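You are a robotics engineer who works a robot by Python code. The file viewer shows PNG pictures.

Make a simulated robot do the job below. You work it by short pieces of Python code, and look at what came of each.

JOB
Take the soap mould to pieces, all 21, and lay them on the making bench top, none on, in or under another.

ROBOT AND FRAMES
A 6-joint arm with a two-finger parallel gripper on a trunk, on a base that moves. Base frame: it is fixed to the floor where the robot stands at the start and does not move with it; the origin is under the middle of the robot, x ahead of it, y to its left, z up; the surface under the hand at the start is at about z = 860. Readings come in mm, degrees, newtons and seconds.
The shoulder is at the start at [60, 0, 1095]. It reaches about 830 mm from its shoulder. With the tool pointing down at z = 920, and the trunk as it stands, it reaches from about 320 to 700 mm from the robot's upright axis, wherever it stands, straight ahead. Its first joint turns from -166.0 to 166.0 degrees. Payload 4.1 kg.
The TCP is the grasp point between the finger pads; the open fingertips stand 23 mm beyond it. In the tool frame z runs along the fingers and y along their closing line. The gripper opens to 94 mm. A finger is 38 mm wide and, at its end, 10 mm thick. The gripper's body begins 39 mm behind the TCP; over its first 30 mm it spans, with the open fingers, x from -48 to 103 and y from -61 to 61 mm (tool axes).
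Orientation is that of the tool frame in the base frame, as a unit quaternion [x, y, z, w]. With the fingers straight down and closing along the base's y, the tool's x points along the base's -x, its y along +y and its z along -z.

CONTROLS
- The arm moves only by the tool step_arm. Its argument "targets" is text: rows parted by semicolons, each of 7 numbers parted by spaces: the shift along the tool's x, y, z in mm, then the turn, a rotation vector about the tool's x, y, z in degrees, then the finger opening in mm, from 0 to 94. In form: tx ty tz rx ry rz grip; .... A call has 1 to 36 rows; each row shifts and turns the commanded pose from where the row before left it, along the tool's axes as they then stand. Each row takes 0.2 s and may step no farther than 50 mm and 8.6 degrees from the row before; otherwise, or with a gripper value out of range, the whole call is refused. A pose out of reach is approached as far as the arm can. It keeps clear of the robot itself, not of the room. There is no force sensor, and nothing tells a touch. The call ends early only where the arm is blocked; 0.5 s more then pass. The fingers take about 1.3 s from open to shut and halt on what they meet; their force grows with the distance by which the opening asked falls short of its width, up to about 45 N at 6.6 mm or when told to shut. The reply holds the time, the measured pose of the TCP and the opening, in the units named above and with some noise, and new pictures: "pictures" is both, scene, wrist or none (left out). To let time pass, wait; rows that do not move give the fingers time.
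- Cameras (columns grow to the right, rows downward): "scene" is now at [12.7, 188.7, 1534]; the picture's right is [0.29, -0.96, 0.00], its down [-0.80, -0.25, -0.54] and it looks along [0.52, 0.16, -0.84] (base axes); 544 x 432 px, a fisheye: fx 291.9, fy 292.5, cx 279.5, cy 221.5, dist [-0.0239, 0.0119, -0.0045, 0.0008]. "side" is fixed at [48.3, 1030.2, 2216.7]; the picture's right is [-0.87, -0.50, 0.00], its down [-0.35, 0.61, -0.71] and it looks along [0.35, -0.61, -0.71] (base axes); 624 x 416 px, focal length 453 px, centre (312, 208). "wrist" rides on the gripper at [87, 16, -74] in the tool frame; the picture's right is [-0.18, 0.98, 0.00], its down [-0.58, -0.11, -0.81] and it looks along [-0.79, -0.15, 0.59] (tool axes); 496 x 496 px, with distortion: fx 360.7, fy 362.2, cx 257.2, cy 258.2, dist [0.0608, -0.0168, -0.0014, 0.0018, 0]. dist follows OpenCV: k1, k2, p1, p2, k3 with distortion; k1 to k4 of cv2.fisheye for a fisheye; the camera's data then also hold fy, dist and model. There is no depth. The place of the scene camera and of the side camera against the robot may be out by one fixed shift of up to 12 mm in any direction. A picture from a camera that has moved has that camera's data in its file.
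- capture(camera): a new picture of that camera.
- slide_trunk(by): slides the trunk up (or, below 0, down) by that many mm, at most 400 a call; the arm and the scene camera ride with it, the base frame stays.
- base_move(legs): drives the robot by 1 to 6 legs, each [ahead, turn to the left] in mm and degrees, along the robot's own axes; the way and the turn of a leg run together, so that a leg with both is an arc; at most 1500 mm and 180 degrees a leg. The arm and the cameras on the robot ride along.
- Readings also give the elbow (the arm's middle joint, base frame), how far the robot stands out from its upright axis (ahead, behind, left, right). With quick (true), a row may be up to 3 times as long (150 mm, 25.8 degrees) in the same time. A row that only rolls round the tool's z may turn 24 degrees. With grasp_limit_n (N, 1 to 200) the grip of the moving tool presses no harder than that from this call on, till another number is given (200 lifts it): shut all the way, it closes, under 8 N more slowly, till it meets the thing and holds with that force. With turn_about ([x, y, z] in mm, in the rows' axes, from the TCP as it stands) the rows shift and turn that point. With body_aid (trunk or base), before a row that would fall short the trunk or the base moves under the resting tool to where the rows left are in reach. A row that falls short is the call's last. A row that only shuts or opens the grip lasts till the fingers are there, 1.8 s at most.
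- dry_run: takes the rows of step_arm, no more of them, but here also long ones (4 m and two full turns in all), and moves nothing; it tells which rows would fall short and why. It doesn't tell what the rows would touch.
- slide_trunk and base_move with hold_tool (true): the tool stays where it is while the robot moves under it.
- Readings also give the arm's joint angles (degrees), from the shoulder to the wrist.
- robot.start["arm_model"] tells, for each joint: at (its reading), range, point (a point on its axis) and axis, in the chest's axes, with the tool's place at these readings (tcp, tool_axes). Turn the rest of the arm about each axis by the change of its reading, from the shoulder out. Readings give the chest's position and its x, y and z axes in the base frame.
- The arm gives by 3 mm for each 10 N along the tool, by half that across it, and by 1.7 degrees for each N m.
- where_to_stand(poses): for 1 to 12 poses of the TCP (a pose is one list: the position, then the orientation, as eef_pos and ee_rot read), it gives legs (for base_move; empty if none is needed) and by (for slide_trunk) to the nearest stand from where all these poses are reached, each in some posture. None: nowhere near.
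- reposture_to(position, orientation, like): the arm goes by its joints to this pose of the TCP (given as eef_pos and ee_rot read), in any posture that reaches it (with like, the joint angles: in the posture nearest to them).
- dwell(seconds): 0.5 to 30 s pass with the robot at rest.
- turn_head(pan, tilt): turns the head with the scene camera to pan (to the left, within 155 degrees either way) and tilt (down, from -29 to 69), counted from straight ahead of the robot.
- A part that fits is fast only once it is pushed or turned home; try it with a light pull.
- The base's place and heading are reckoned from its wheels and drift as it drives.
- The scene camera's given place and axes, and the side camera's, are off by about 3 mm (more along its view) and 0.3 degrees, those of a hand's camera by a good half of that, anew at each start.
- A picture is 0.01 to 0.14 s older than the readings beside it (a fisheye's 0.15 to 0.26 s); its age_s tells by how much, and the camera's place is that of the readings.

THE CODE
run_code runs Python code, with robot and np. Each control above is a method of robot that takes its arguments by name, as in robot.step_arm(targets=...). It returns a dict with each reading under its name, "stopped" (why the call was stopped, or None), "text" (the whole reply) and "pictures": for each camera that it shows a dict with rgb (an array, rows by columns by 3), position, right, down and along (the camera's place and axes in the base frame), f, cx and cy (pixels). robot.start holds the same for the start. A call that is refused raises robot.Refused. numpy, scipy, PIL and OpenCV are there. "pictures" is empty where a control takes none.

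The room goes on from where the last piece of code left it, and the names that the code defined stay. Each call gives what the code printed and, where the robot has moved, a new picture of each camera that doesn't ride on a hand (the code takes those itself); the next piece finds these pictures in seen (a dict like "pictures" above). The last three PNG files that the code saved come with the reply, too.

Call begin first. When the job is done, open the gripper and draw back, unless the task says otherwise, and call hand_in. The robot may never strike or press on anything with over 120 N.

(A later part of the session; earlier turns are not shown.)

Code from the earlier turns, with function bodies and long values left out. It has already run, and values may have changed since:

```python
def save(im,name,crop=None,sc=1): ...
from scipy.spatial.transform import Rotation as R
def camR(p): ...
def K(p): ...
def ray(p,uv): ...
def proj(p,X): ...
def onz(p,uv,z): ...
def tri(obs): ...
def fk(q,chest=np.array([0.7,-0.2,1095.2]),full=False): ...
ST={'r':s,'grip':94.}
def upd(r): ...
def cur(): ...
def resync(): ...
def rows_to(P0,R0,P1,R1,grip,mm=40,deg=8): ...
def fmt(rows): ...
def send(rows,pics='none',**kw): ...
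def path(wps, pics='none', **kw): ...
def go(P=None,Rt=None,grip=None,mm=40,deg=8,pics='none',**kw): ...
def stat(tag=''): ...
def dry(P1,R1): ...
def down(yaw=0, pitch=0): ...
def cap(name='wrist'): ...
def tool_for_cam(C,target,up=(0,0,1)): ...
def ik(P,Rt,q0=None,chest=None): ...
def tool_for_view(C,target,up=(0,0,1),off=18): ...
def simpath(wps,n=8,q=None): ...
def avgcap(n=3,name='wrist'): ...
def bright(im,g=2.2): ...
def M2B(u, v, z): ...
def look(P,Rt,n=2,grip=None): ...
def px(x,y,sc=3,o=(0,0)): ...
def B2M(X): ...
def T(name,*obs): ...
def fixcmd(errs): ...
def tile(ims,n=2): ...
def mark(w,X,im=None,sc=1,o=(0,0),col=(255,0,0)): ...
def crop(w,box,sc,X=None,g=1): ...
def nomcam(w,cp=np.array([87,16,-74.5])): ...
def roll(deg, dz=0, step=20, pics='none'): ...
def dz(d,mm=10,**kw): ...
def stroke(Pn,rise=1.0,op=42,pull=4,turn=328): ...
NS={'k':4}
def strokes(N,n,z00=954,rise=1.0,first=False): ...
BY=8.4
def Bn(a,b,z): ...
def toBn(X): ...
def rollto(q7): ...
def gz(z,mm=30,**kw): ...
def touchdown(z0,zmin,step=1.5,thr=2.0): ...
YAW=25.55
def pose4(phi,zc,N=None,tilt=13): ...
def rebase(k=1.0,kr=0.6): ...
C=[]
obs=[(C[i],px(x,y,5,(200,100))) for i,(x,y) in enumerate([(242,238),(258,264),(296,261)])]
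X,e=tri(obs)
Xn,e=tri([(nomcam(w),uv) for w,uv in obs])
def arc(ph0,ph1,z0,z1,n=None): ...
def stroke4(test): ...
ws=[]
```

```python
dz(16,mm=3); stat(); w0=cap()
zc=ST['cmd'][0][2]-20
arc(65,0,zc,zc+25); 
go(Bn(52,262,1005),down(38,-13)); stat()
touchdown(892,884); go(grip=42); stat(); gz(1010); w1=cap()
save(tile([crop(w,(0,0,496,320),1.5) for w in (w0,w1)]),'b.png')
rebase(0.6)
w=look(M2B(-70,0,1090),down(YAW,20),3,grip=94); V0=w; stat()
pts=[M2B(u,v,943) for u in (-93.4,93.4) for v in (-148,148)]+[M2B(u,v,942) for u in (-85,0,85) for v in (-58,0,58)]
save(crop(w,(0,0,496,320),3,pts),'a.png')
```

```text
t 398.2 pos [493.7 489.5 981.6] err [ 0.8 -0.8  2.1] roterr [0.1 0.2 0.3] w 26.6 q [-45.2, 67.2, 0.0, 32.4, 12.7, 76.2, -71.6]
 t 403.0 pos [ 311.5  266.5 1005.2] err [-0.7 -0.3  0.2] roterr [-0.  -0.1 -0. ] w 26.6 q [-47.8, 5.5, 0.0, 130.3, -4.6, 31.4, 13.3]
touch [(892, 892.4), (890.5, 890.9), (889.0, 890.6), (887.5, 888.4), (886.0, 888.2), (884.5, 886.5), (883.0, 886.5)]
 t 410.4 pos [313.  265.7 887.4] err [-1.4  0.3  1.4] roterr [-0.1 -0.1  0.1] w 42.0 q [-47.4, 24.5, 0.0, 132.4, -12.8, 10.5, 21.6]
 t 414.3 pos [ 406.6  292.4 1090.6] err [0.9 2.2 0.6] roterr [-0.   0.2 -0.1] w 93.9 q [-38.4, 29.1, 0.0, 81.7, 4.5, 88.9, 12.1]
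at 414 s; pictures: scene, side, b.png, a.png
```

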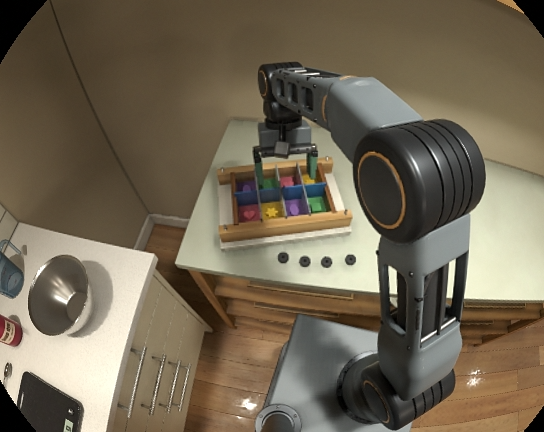

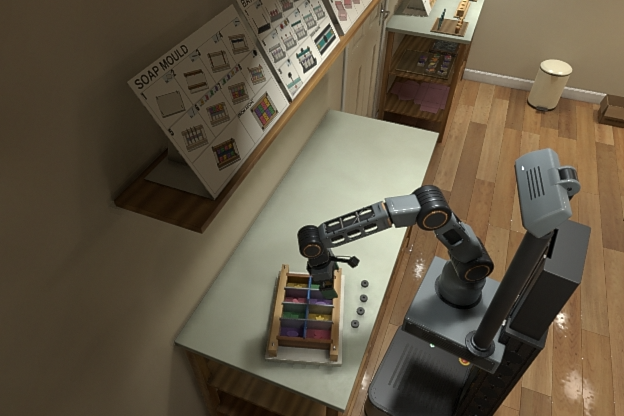

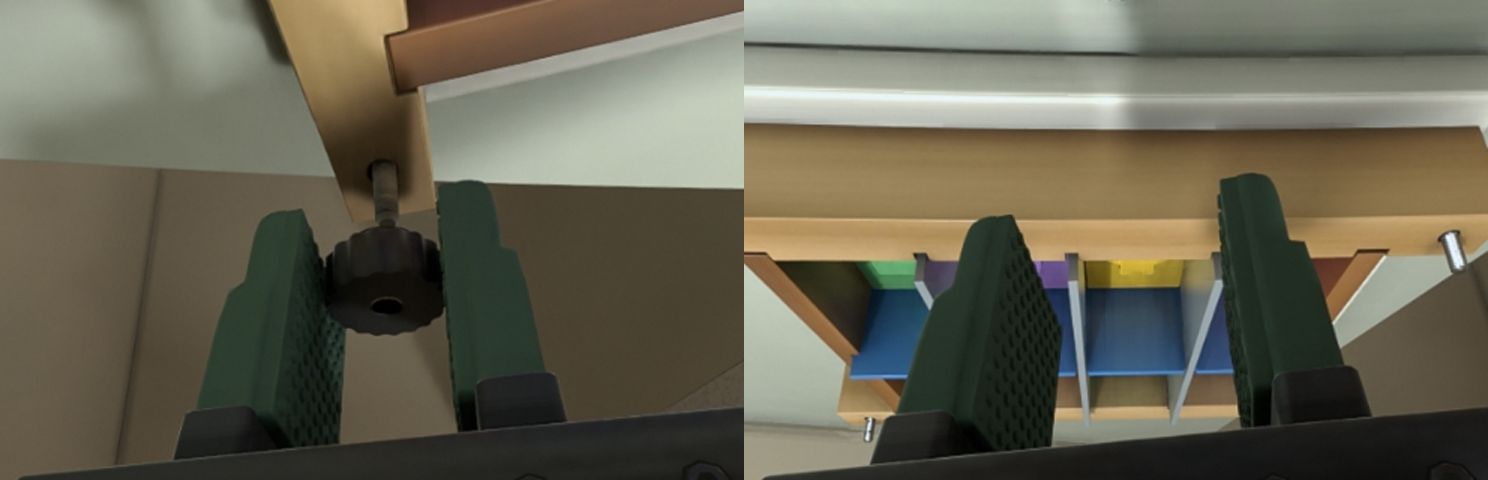

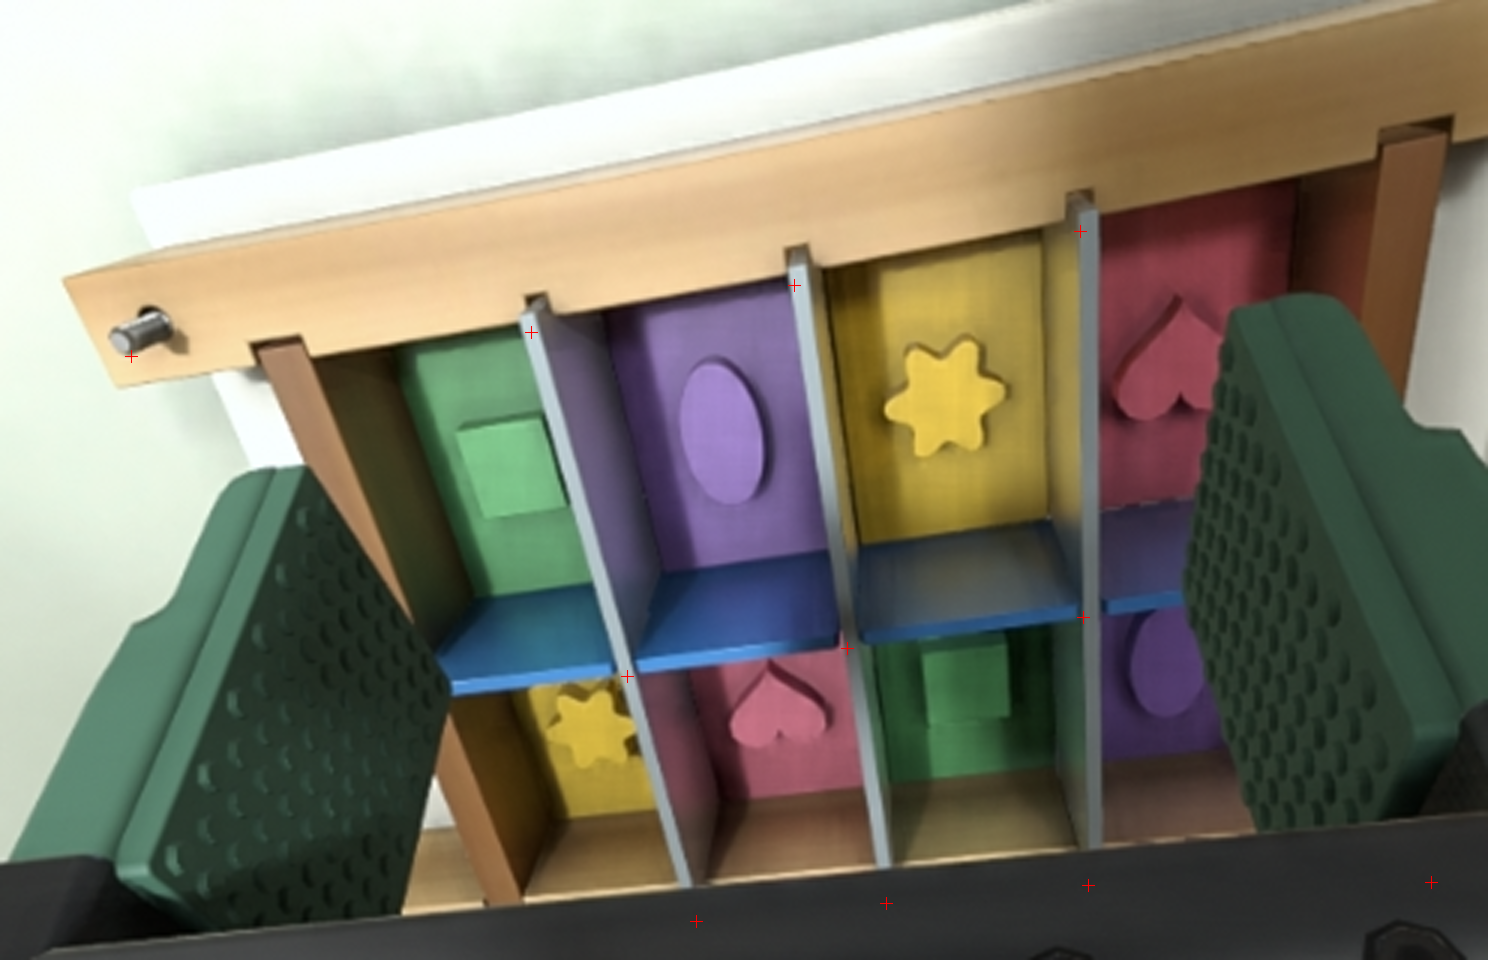

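```python
MC=M2B(-2.6,0.5,0)[:2]; YAW=25.3
ZB=859.3
def laypose(a,b,az,L,th,theta=54,off=0,h=0):
    # (a,b): where the middle of the plate's lower edge goes; az: azimuth the tool points to (bench frame); off: plate middle along tool x from TCP
    Rt=down(BY+az+90)*R.from_euler('x',theta,degrees=True)
    return Bn(a,b,ZB+h)-Rt.apply([off,th/2,23+L]),Rt
for args in [(135,-620,-90,44,3,54,-28),(135,-535,-90,44,3,54,-28),(135,-450,-90,44,3,54,-28),(400,-400,-65,44,3,54,0),(135,-368,-90,31,12,52,0),(391,-310,-65,31,12,52,0)]:
    for h in (0,100):
        P,Rt=laypose(*args,h=h); print(args,P,Rt.apply([0,0,1]),ik(P,Rt,[40,40,0,80,60,40,-40]))
```

```text
(135, -620, -90, 44, 3, 54, -28) [ 487.6 -545.   899.9] [ 0.1 -0.8 -0.6] (array([ 44.7,  62.8,   0. ,  68. , -87.5,  29.1,  21. ]), np.float64(1.535754437834985e-13))
(135, -620, -90, 44, 3, 54, -28) [ 487.6 -545.   999.9] [ 0.1 -0.8 -0.6] (array([ 44.7,  51.8,   0. ,  70.2, -72.1,  30.7,   3.3]), np.float64(4.3554731466194903e-13))
(135, -535, -90, 44, 3, 54, -28) [ 475.2 -460.9  899.9] [ 0.1 -0.8 -0.6] (array([  38.9,   52.8,    0. ,   89. ,   79.2,  -33.9, -138.6]), np.float64(3.2755218905678873e-12))
(135, -535, -90, 44, 3, 54, -28) [ 475.2 -460.9  999.9] [ 0.1 -0.8 -0.6] (array([ 38.9,  40.7,   0. ,  90.8, -85.2,  33.4,  22.7]), np.float64(3.1368589560351326e-12))
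(135, -450, -90, 44, 3, 54, -28) [ 462.8 -376.8  899.9] [ 0.1 -0.8 -0.6] (array([  31.5,   45.9,    0. ,  104.3,   75.7,  -39.8, -126.6]), np.float64(3.701096972180206e-13))
(135, -450, -90, 44, 3, 54, -28) [ 462.8 -376.8  999.9] [ 0.1 -0.8 -0.6] (array([ 31.5,  32.3,   0. , 106. , -89.7,  38.3,  34.7]), np.float64(2.851582978605241e-13))
(400, -400, -65, 44, 3, 54, 0) [ 723.8 -292.8  899.9] [ 0.4 -0.7 -0.6] (array([  16.4,   70.5,    0. ,   52.6,  105.5,  -32.8, -172. ]), np.float64(2.1473924252621885))
(400, -400, -65, 44, 3, 54, 0) [ 723.8 -292.8  999.9] [ 0.4 -0.7 -0.6] (array([ 16.4,  60.1,   0. ,  54.4, -61.9,  36.3,  -7.1]), np.float64(3.8118155518366376e-13))
(135, -368, -90, 31, 12, 52, 0) [ 480.6 -305.9  897.3] [ 0.1 -0.8 -0.6] (array([ 22.7,  44. ,   0. , 107.8, -95.7,  42.7,  53.4]), np.float64(4.1620848964820505e-13))
(135, -368, -90, 31, 12, 52, 0) [ 480.6 -305.9  997.3] [ 0.1 -0.8 -0.6] (array([ 22.7,  30. ,   0. , 109.4, -82.3,  42.9,  35.2]), np.float64(8.979674626205766e-12))
(391, -310, -65, 31, 12, 52, 0) [ 709.7 -217.1  897.3] [ 0.4 -0.7 -0.6] (array([   9.9,   64.3,    0. ,   64.6,  103.7,  -36.2, -163.7]), np.float64(4.692660705313797e-13))
(391, -310, -65, 31, 12, 52, 0) [ 709.7 -217.1  997.3] [ 0.4 -0.7 -0.6] (array([  9.9,  53.4,   0. ,  66.6, -65.4,  39.1,   2.7]), np.float64(1.3825807467919014e-11))
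at 414 s; pictures: none, as the robot has not moved
```

```python
go(M2B(-28,-58,1000),down(YAW),24); rebase(0.7)
w=look(M2B(-28,-58,972),down(YAW)); stat()
pts=[M2B(u,-58,942) for u in (-85,-47,-28,-9,0)]
save(crop(w,(0,0,496,320),3,pts),'a.png')
```

```text
t 417.5 pos [466.8 255.6 972.3] err [1.1 0.2 0.3] roterr [-0.1  0.3 -0. ] w 24.6 q [-32.3, 31.9, 0.0, 96.9, 0.1, 51.4, 6.8]
at 418 s; pictures: scene, side, a.png
```

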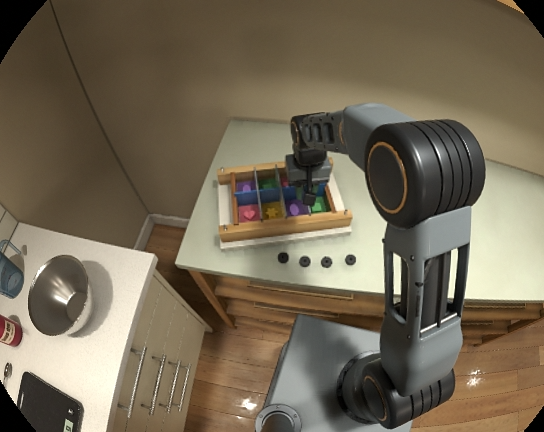

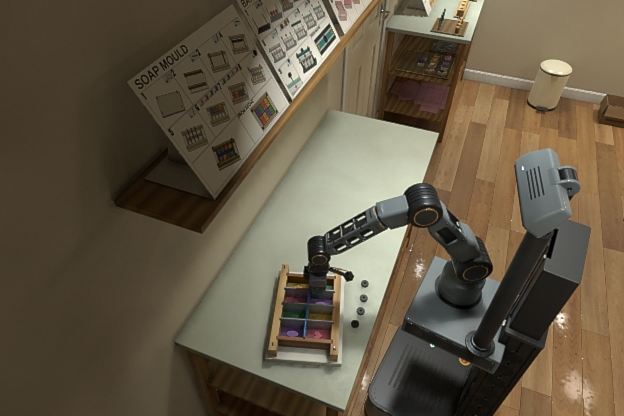

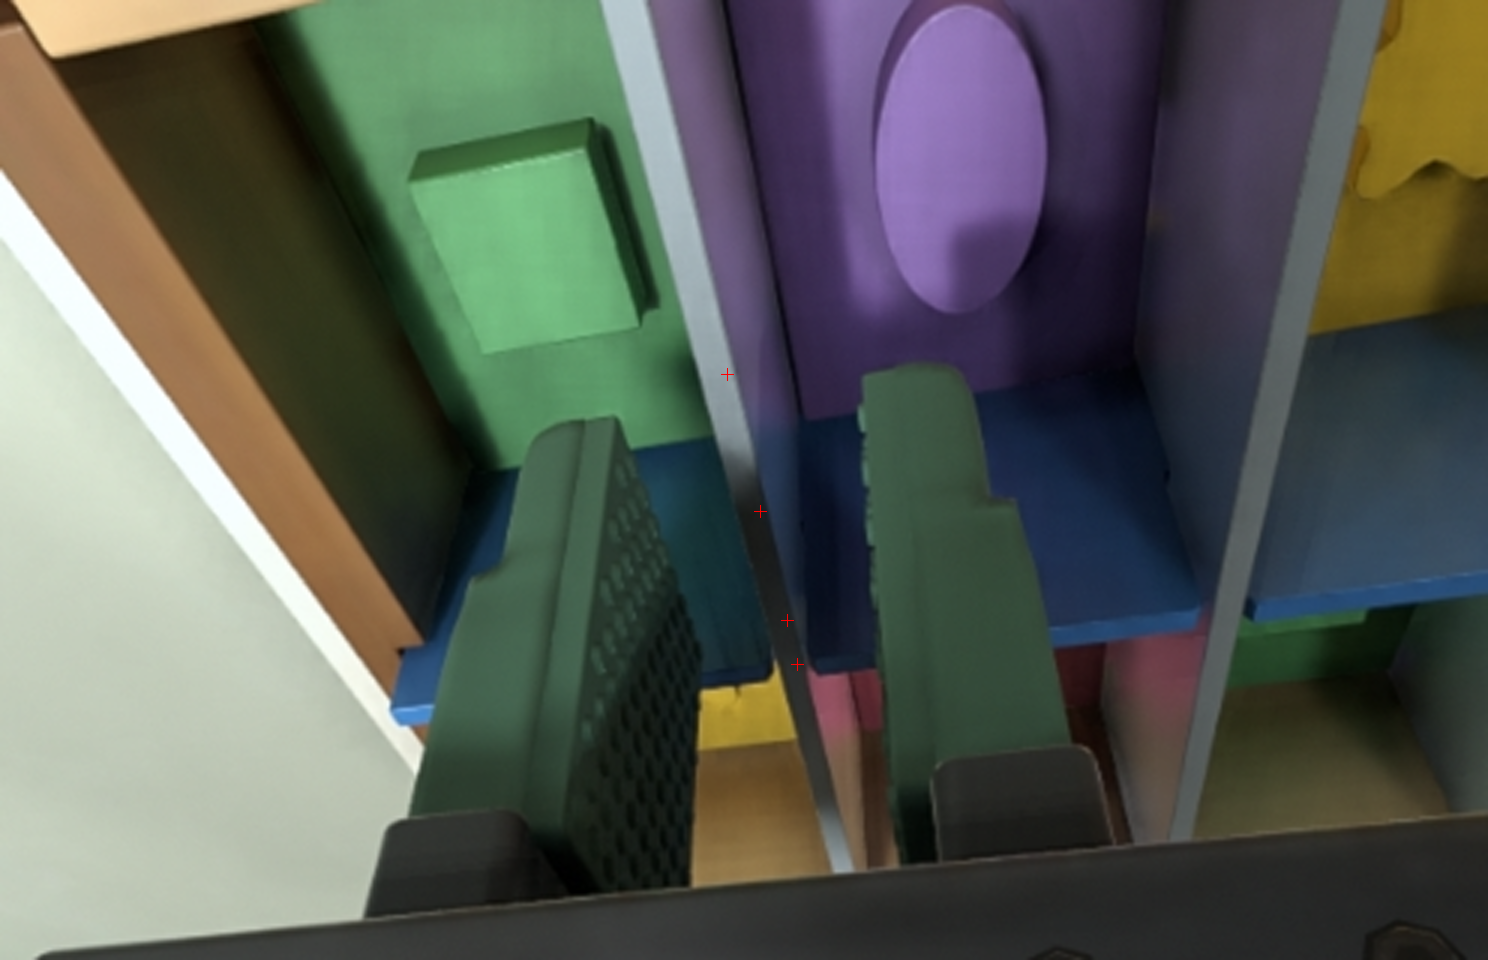

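```python
go(M2B(-28,-58.2,949),mm=8); stat()
go(grip=0); stat(); ws=[cap()]
for d in (4,6,10):
    dz(d,mm=2.5); stat(); ws.append(cap())
save(tile([crop(w,(0,0,496,320),1.5) for w in ws]),'a.png')
```

```text
t 418.6 pos [467.1 254.4 947.2] err [ 1.3 -0.8 -1.8] roterr [-0.1  0.3 -0. ] w 24.6 q [-32.0, 34.5, 0.0, 97.6, 0.1, 48.2, 6.6]
 t 420.3 pos [467.4 254.8 947. ] err [ 1.6 -0.4 -2. ] roterr [-0.1  0.2 -0.1] w 3.2 q [-32.1, 34.6, 0.0, 97.5, 0.0, 48.2, 6.8]
 t 421.0 pos [466.4 255.7 950. ] err [ 0.6  0.5 -3. ] roterr [-0.1  0.3 -0.1] w 3.2 q [-32.1, 34.2, 0.0, 97.4, 0.0, 48.8, 6.8]
 t 422.0 pos [467.7 255.1 958.7] err [ 1.9 -0.1 -0.3] roterr [-0.1  0.2 -0.1] w 3.2 q [-32.1, 33.5, 0.0, 97.0, 0.0, 49.7, 6.7]
 t 423.1 pos [466.1 255.1 967.6] err [ 0.3 -0.1 -1.4] roterr [-0.1  0.3 -0.1] w 3.2 q [-32.1, 32.5, 0.0, 96.8, 0.0, 50.9, 6.8]
at 423 s; pictures: scene, side, a.png
```

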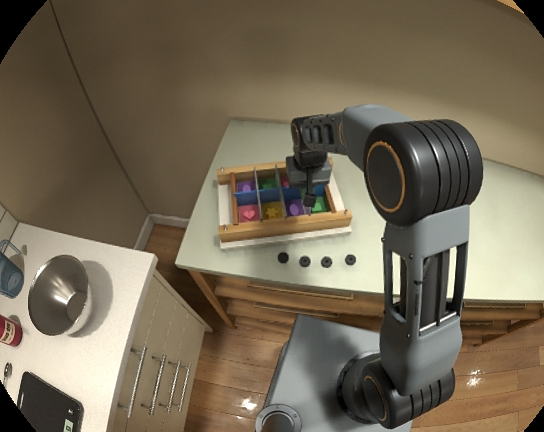

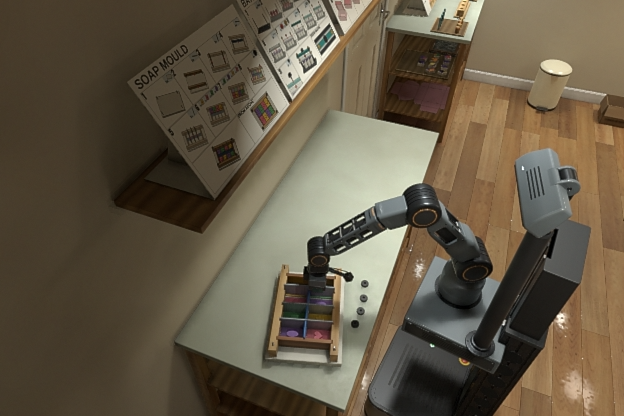

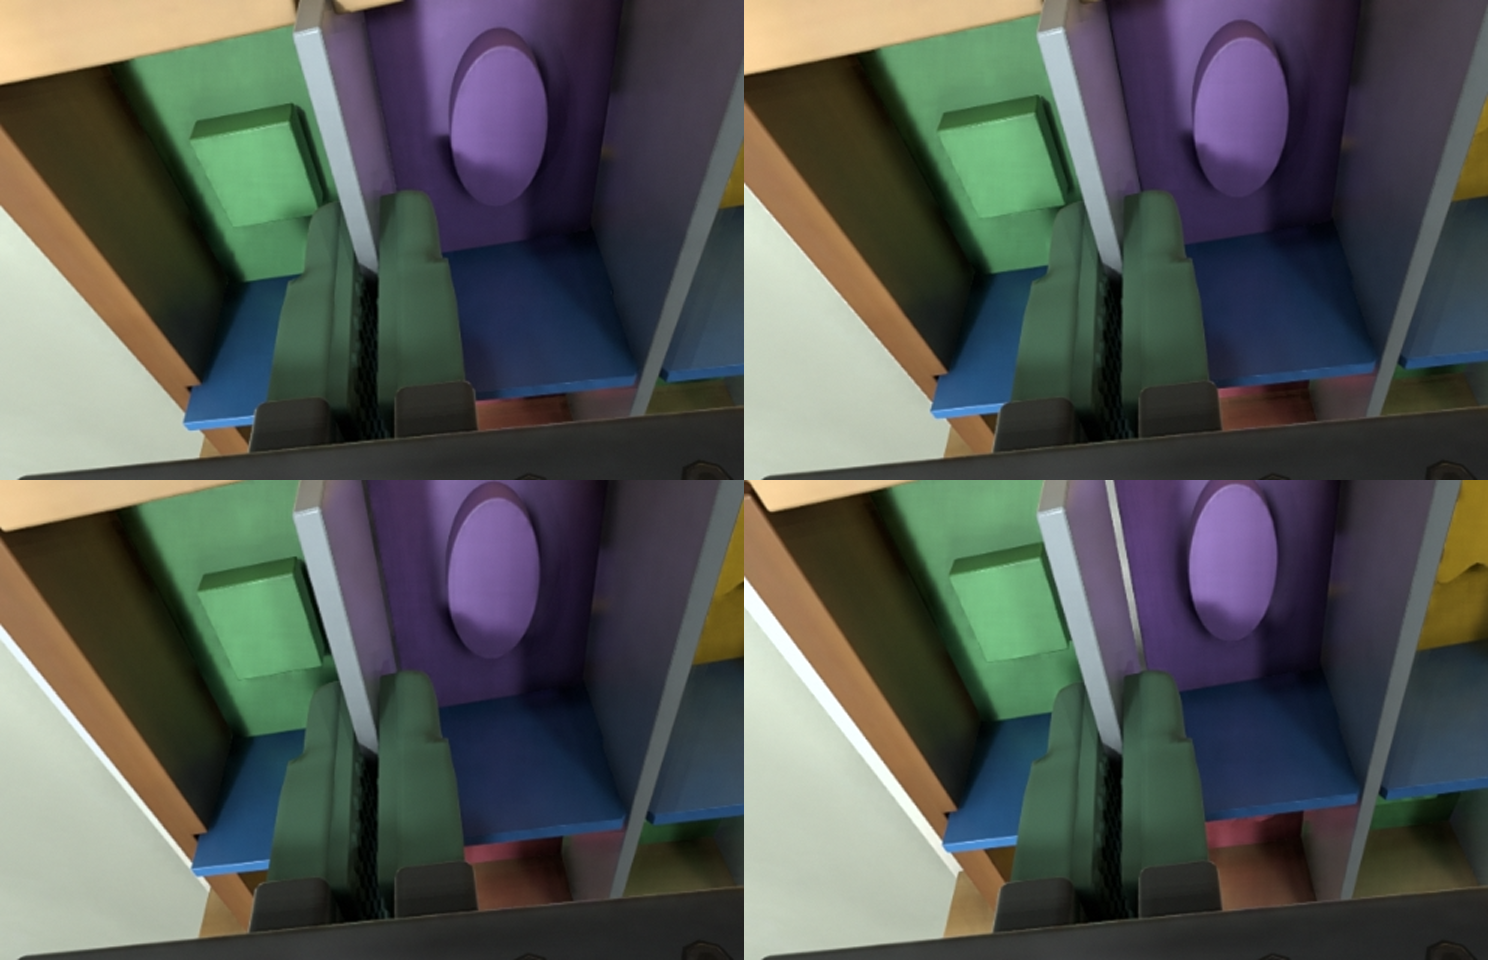

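```python
gz(1015,mm=5); gz(1040); stat(); w0=cap()
r=upd(robot.turn_head(pan=-20,tilt=55))
go(Bn(170,-100,1040),down(BY)); 
A=(135,-620,-90,43,3.5,54,-28)
P,Rt=laypose(*A,h=100)
go(Bn(107,-380,1030),down(BY)); stat()
go(P,Rt,mm=25,deg=6); rebase(0.8); go(P,Rt); stat(); w1=cap()
save(tile([crop(w,(0,0,496,320),1.5) for w in (w0,w1)]),'a.png')
```

```text
t 426.1 pos [ 468.   254.4 1039.9] err [ 2.2 -0.8 -0.1] roterr [-0.1  0.3 -0. ] w 3.2 q [-32.0, 26.2, 0.0, 93.1, 0.0, 60.9, 6.6]
 t 431.9 pos [ 461.3 -359.7 1029.3] err [ 0.9  0.6 -0.7] roterr [0.1 0.  0.1] w 3.2 q [41.8, 37.3, 0.0, 77.2, -0.1, 65.5, -50.2]
 t 435.4 pos [ 487.8 -546.6 1000.5] err [ 0.  -0.7  1. ] roterr [-0.3 -0.  -0. ] w 3.2 q [44.8, 52.1, 0.0, 69.7, -72.2, 30.8, 3.2]
at 435 s; pictures: scene, side, a.png
```

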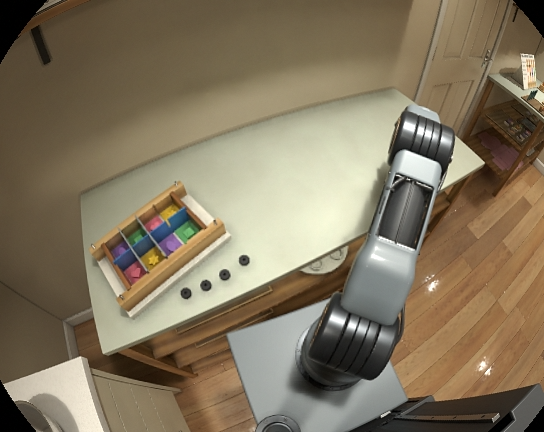

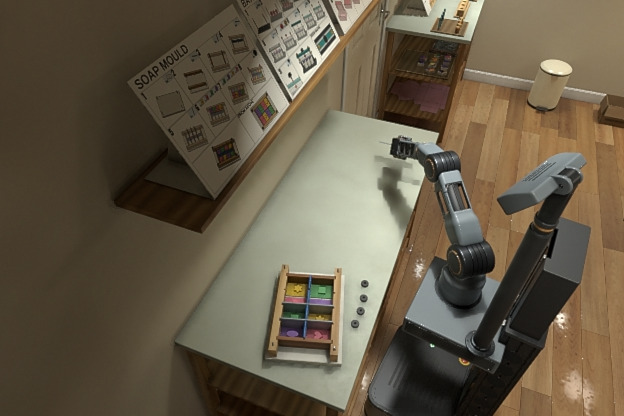

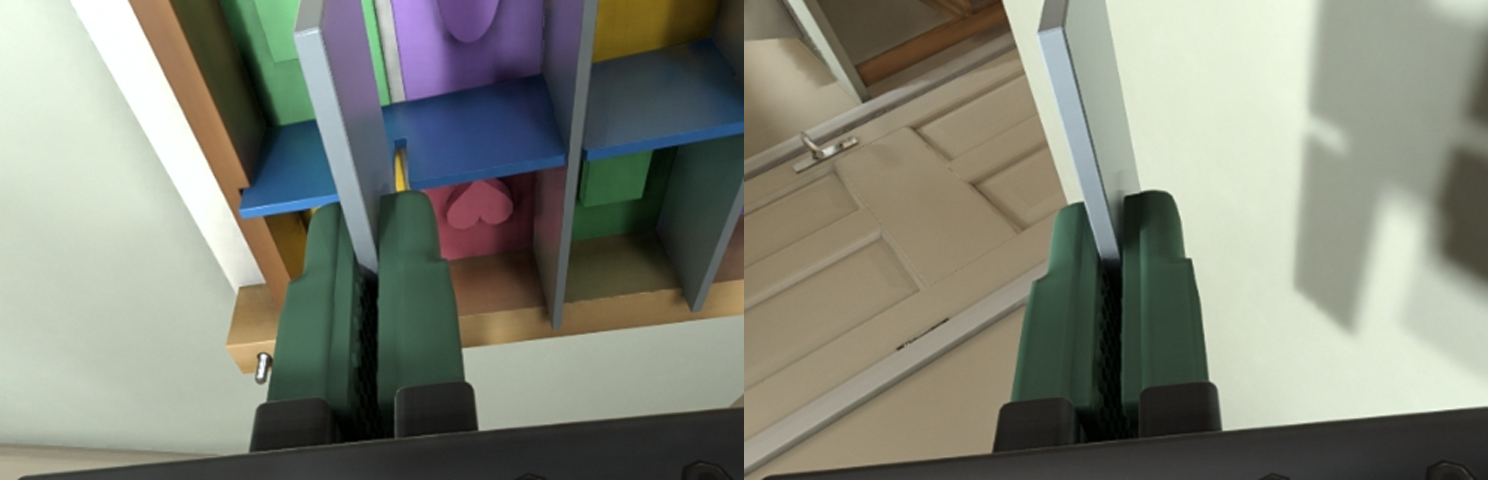

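```python
P,Rt=laypose(*A,h=15); go(P,Rt,mm=15); rebase(0.8); go(P,Rt); stat(); w1=cap()
sc_=cap('scene'); sd_=cap('side')
OFF=np.array([4,5,2.])
edge=[Bn(0,b,ZB)+OFF for b in range(-900,540,90)]+[Bn(a,b,ZB)+OFF for a in (49,221) for b in (-620,-560)]
save(crop(sc_,(60,60,544,380),2.5,edge),'a.png'); save(crop(sd_,(320,100,500,260),6,edge),'b.png'); save(crop(w1,(0,0,496,320),2),'c.png')
```

```text
t 437.8 pos [ 488.1 -547.1  913.5] err [ 0.3 -1.2 -1. ] roterr [-0.2  0.  -0. ] w 3.2 q [44.9, 61.3, 0.0, 68.3, -85.5, 29.2, 18.6]
at 438 s; pictures: scene, side, a.png, b.png, c.png
```

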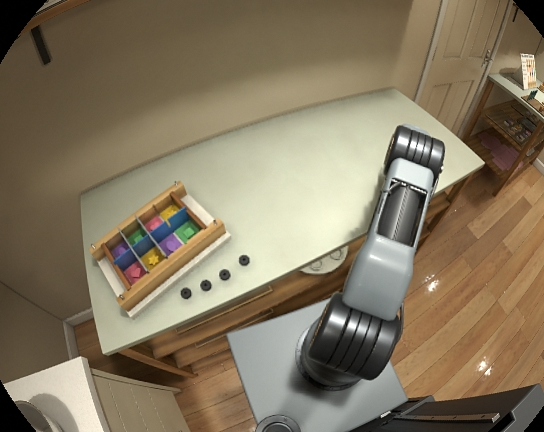

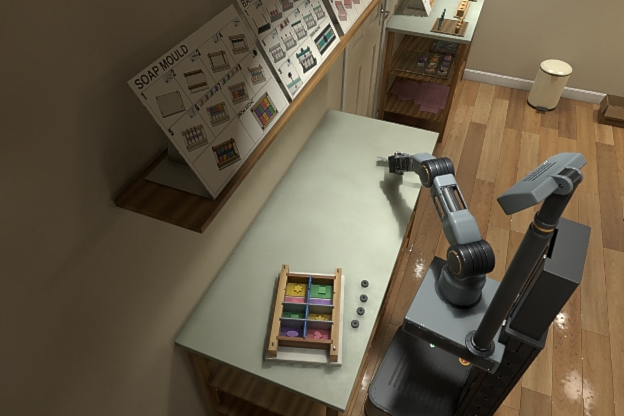

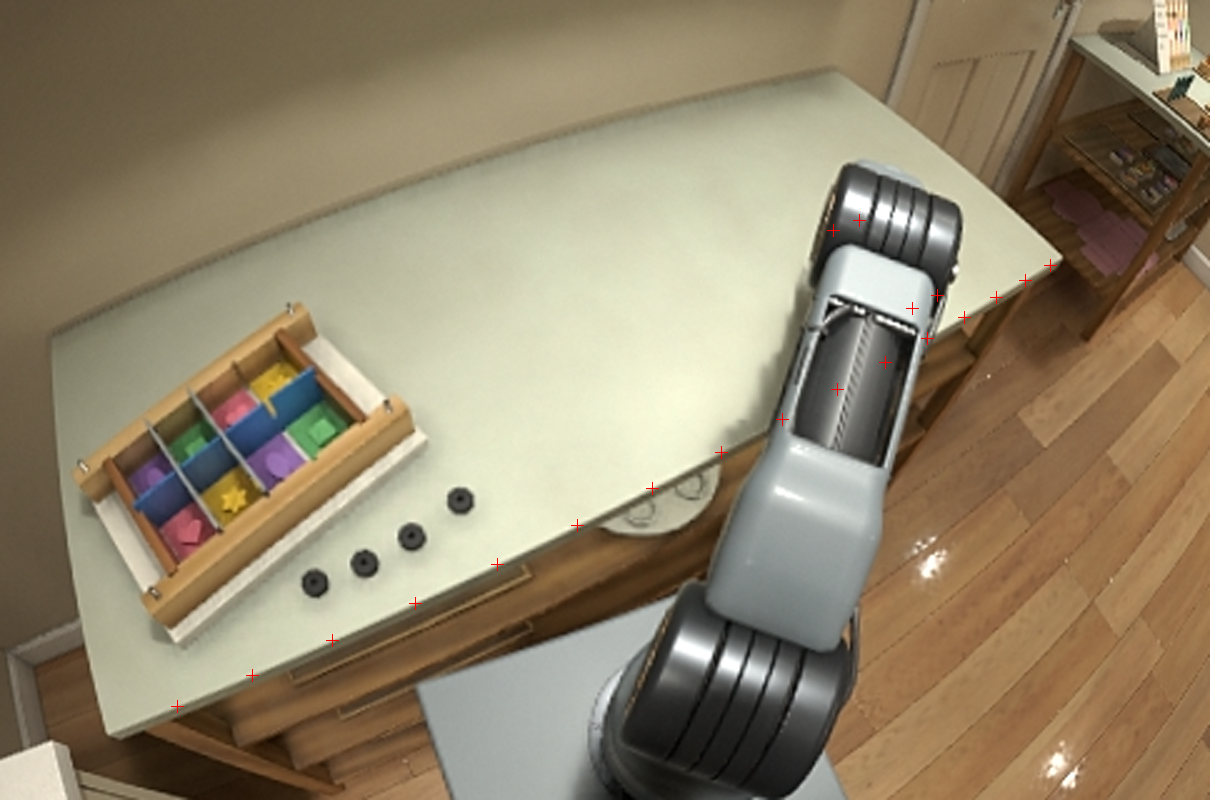

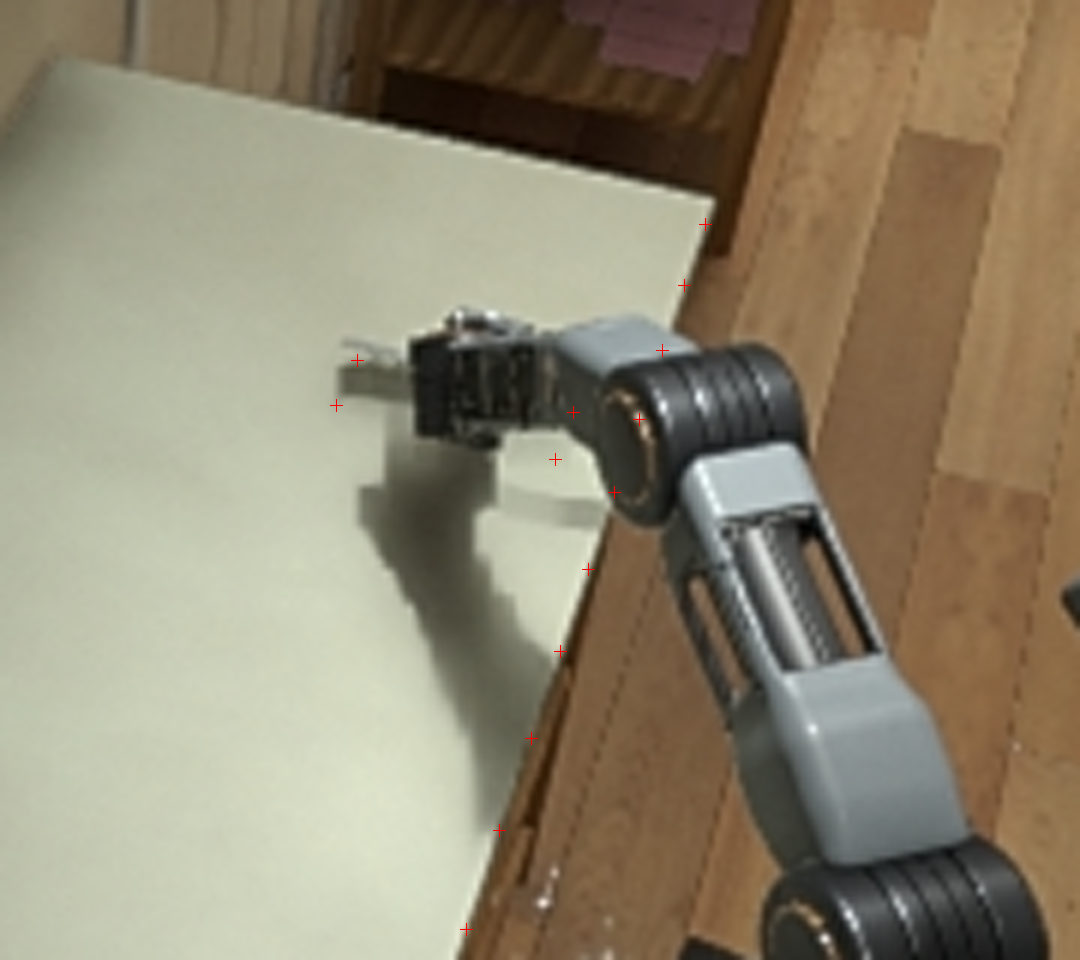

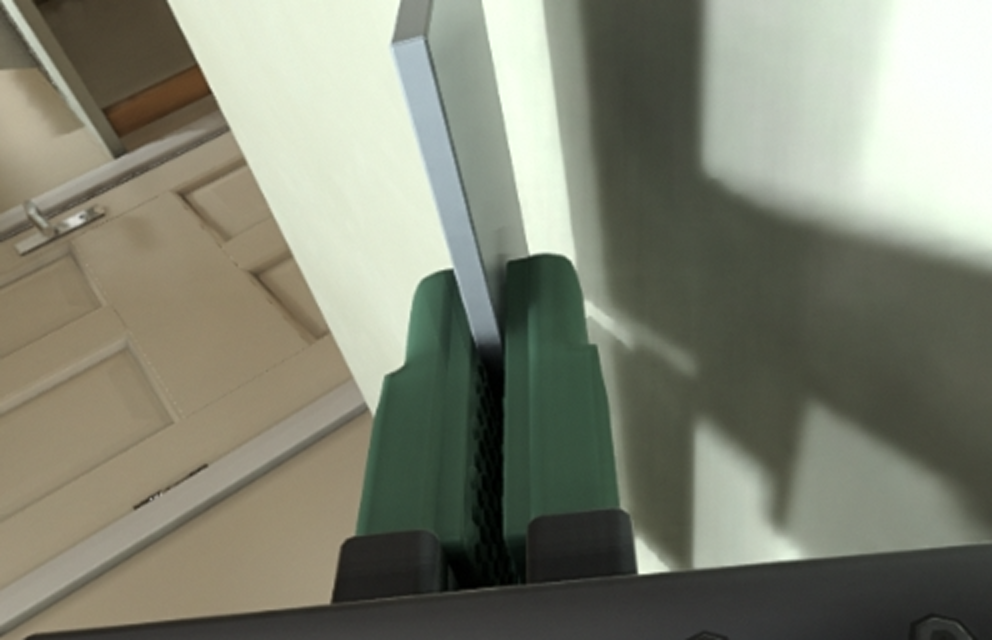

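```python
go(*laypose(*A,h=4),mm=4); stat(); ws=[cap()]
go(*laypose(*A,h=1),mm=2); stat(); ws.append(cap())
for g in (8,16,26,36):
    go(grip=g); stat(); ws.append(cap())
save(tile([crop(w,(100,0,450,300),1.5) for w in ws],3),'a.png')
```

```text
t 438.7 pos [ 486.3 -545.5  903.7] err [-1.5  0.4  0.2] roterr [-0.2 -0.  -0.3] w 3.2 q [44.8, 62.4, 0.0, 68.2, -87.2, 29.2, 20.6]
 t 439.6 pos [ 487.1 -545.3  900.6] err [-0.7  0.6  0.1] roterr [-0.2 -0.1 -0.1] w 3.2 q [44.8, 62.8, 0.0, 68.0, -87.6, 29.2, 21.0]
 t 440.7 pos [ 487.1 -545.6  900.2] err [-0.7  0.3 -0.3] roterr [-0.2 -0.1 -0.1] w 12.3 q [44.8, 62.8, 0.0, 67.9, -87.5, 29.2, 20.9]
 t 441.4 pos [ 487.1 -545.6  900.1] err [-0.7  0.3 -0.4] roterr [-0.2 -0.1 -0.1] w 16.3 q [44.8, 62.9, 0.0, 67.9, -87.4, 29.2, 20.9]
 t 442.0 pos [ 487.3 -546.3  899.5] err [-0.5 -0.4 -1. ] roterr [-0.2 -0.1 -0.1] w 26.4 q [44.8, 62.9, 0.0, 67.9, -87.4, 29.2, 20.8]
 t 442.8 pos [ 487.3 -546.4  899.8] err [-0.5 -0.5 -0.7] roterr [-0.2 -0.1 -0.1] w 36.3 q [44.8, 62.9, 0.0, 67.8, -87.3, 29.2, 20.7]
at 443 s; pictures: scene, side, a.png
```

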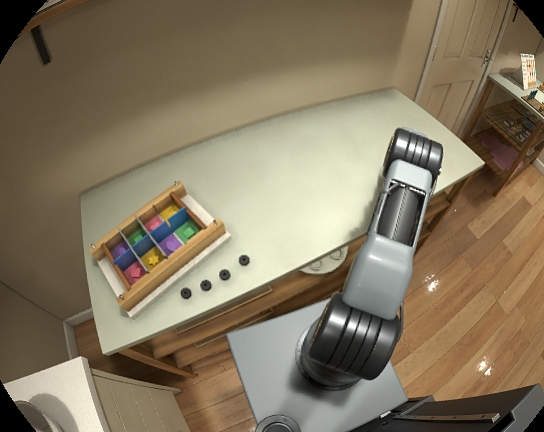

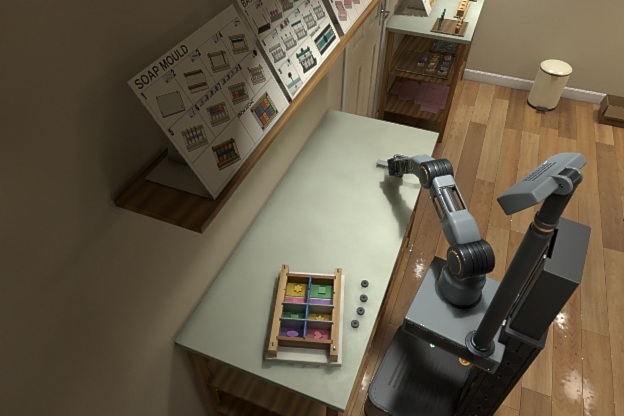

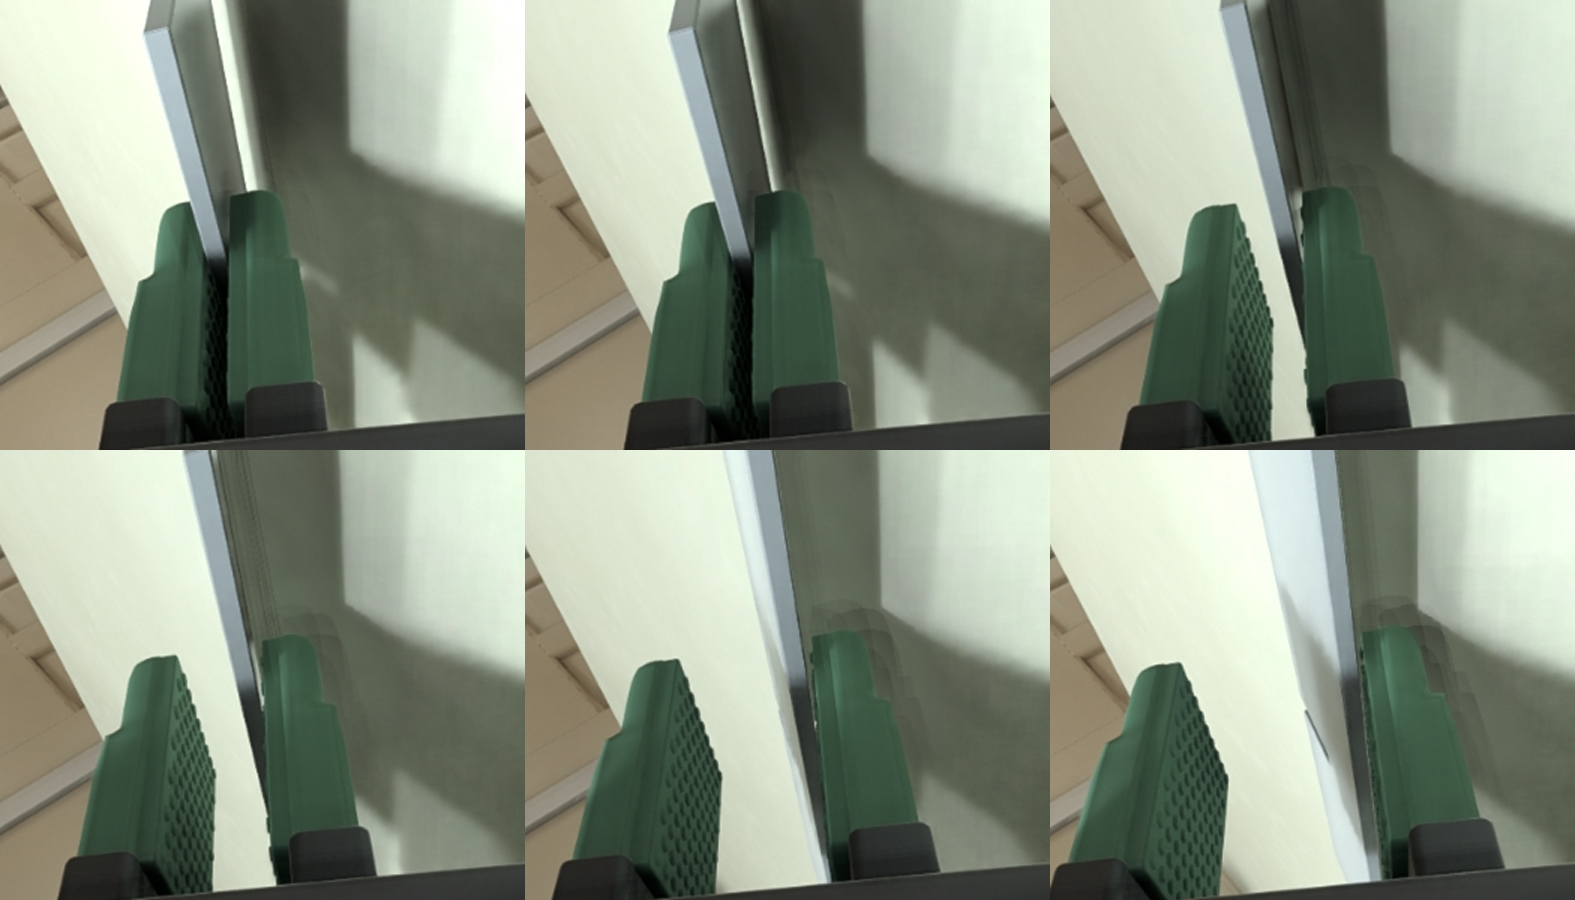

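```python
go(grip=42); stat(); ws=[cap()]
back=-(Bn(0,-1,0)-Bn(0,0,0))
for d in (8,8,8,16):
    go(ST['cmd'][0]+d*back,mm=3); stat(); ws.append(cap())
gz(990); go(None,down(BY),94); stat()
w=look(Bn(60,-560,1030),down(BY-30,10)); stat()
save(tile([crop(w_,(100,0,450,300),1.5) for w_ in ws],3),'a.png')
save(crop(w,(0,0,496,320),2,[Bn(a,b,ZB+3) for a in (49,221) for b in (-620,-560)]),'b.png')
```

```text
t 443.6 pos [ 487.3 -546.5  899.6] err [-0.5 -0.6 -0.9] roterr [-0.2 -0.1 -0.1] w 42.5 q [44.8, 62.9, 0.0, 67.8, -87.3, 29.2, 20.7]
 t 444.6 pos [ 485.2 -537.4  899.9] err [-1.4  0.6 -0.6] roterr [ 0.  -0.1 -0.2] w 42.5 q [44.3, 61.7, 0.0, 70.3, -89.4, 29.5, 23.5]
 t 445.5 pos [ 485.6 -530.   901.2] err [0.2 0.1 0.7] roterr [ 0.  -0.1 -0.2] w 42.5 q [43.8, 60.5, 0.0, 72.6, -91.0, 29.9, 25.7]
 t 446.4 pos [ 483.7 -521.2  901.9] err [-0.6  1.   1.4] roterr [-0.  -0.  -0.1] w 42.5 q [43.3, 59.3, 0.0, 75.1, -92.7, 30.3, 28.1]
 t 447.9 pos [ 481.  -505.1  900.3] err [-0.9  1.2 -0.2] roterr [-0.2  0.1 -0.2] w 42.5 q [42.3, 57.6, 0.0, 78.7, -95.3, 31.1, 31.9]
 t 450.7 pos [ 481.  -504.4  989.9] err [-0.9  1.9 -0.1] roterr [-3.3 -0.6 -0. ] w 94.0 q [49.7, 75.5, 0.0, 14.2, -1.7, 87.4, -58.1]
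 t 451.6 pos [ 479.9 -505.1  991.4] err [ 39.7  40.1 -38.6] roterr [-4.7 -9.8 29.3] w 94.0 q [49.8, 74.9, 0.0, 14.7, -1.7, 87.5, -57.3]
at 452 s; pictures: scene, side, a.png, b.png
```

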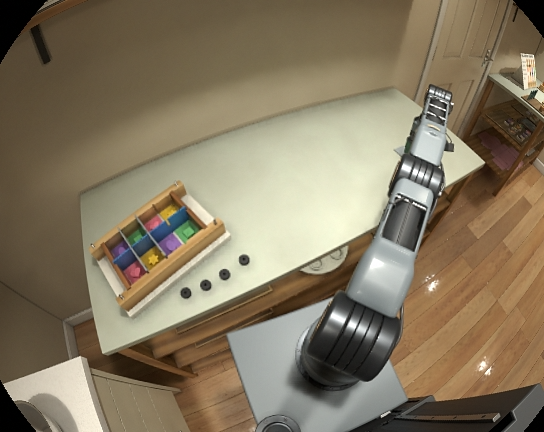

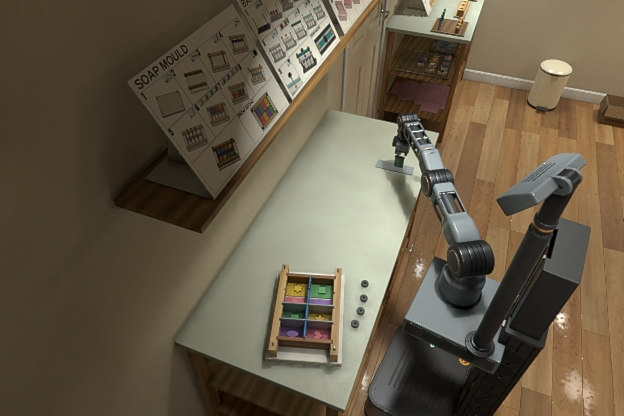

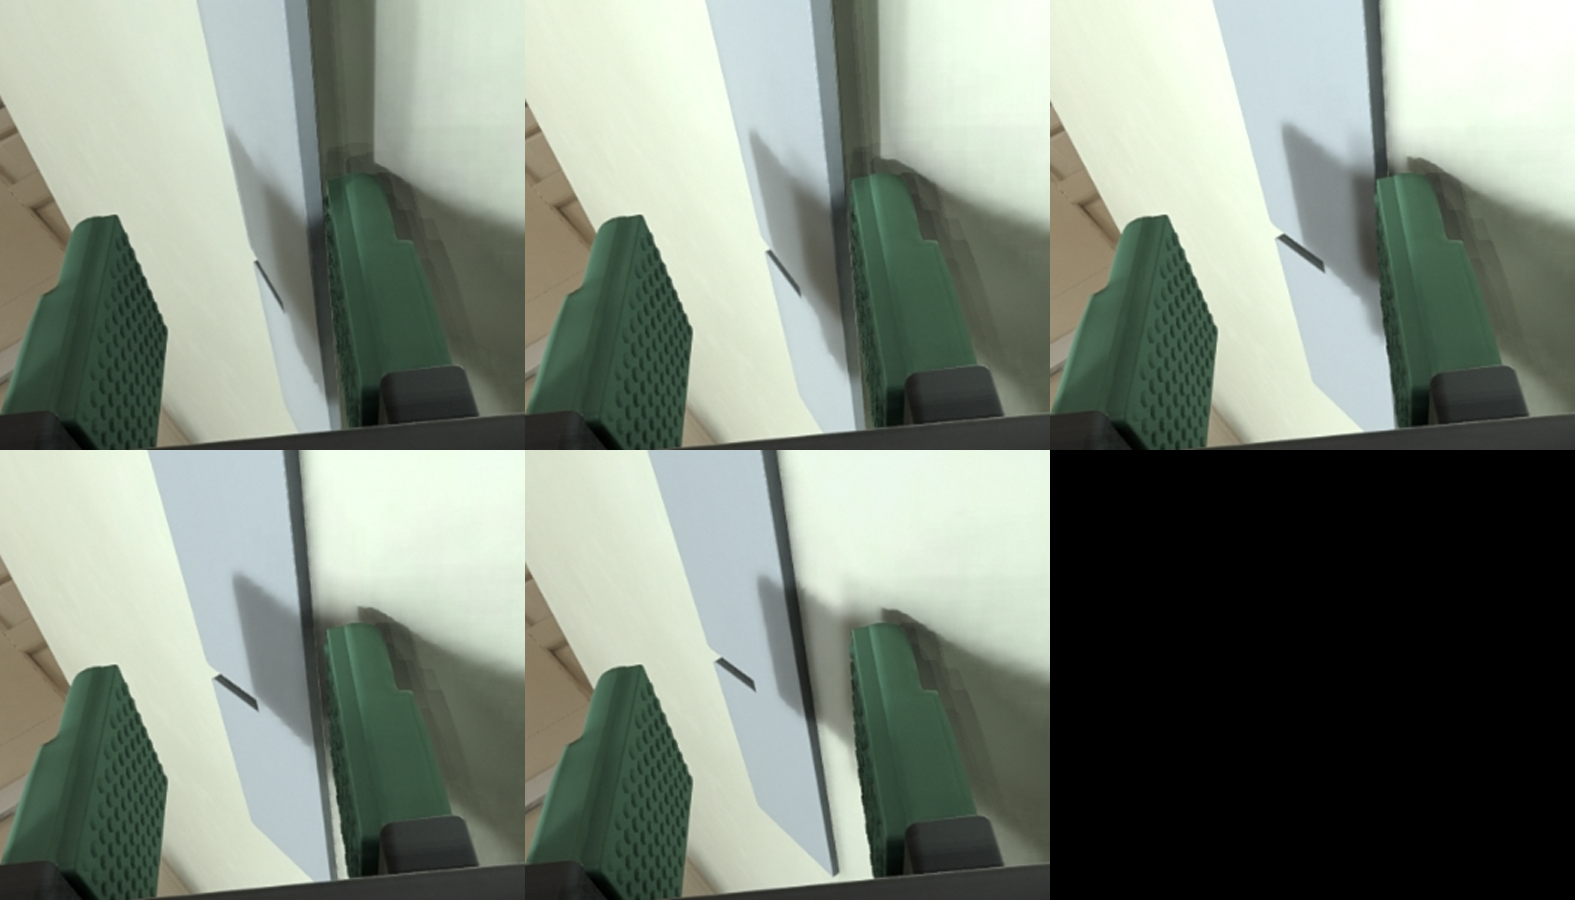

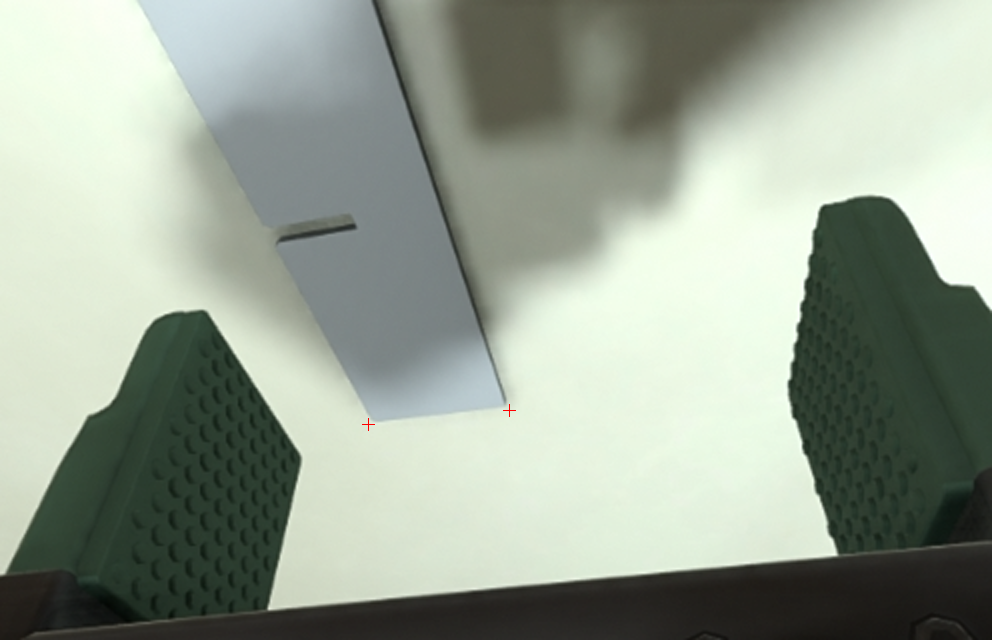

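```python
resync()
class Short(Exception): pass
def send(rows,pics='none',**kw):
    for i in range(0,len(rows),36):
        last=i+36>=len(rows)
        r=upd(robot.step_arm(targets=fmt(rows[i:i+36]),pictures=pics if last else 'none',**kw))
        if r['stopped']:
            print(r['text']); resync(); raise Short(str(r['stopped']))
    P,Rt=cur();Pc,Rc=ST['cmd']
    if np.linalg.norm(P-Pc)>9 or np.degrees((Rt*Rc.inv()).magnitude())>3:
        print(r['text']); stat('OFF'); resync(); raise Short('off pose')
    return r
go(Bn(150,-300,1030),down(BY)); rebase(0.7,0.9)
go(Bn(190,0,1030),down(YAW),24)
def approach_cross(v,u=-28):
    go(M2B(u,v,1000),down(YAW),24); rebase(0.7)
    w=look(M2B(u,v,972),down(YAW)); stat()
    save(crop(w,(0,0,496,320),2,[M2B(uu,v,942) for uu in (-85,-47,-28,-9,0)]),'a.png'); return w
w=approach_cross(0)
```

```text
t 460.1 pos [442.6 308.3 973.9] err [1.6 0.5 1.9] roterr [0.2 0.3 0.1] w 24.2 q [-38.8, 33.2, 0.0, 93.8, 0.3, 53.1, 13.2]
at 460 s; pictures: scene, side, a.png
```

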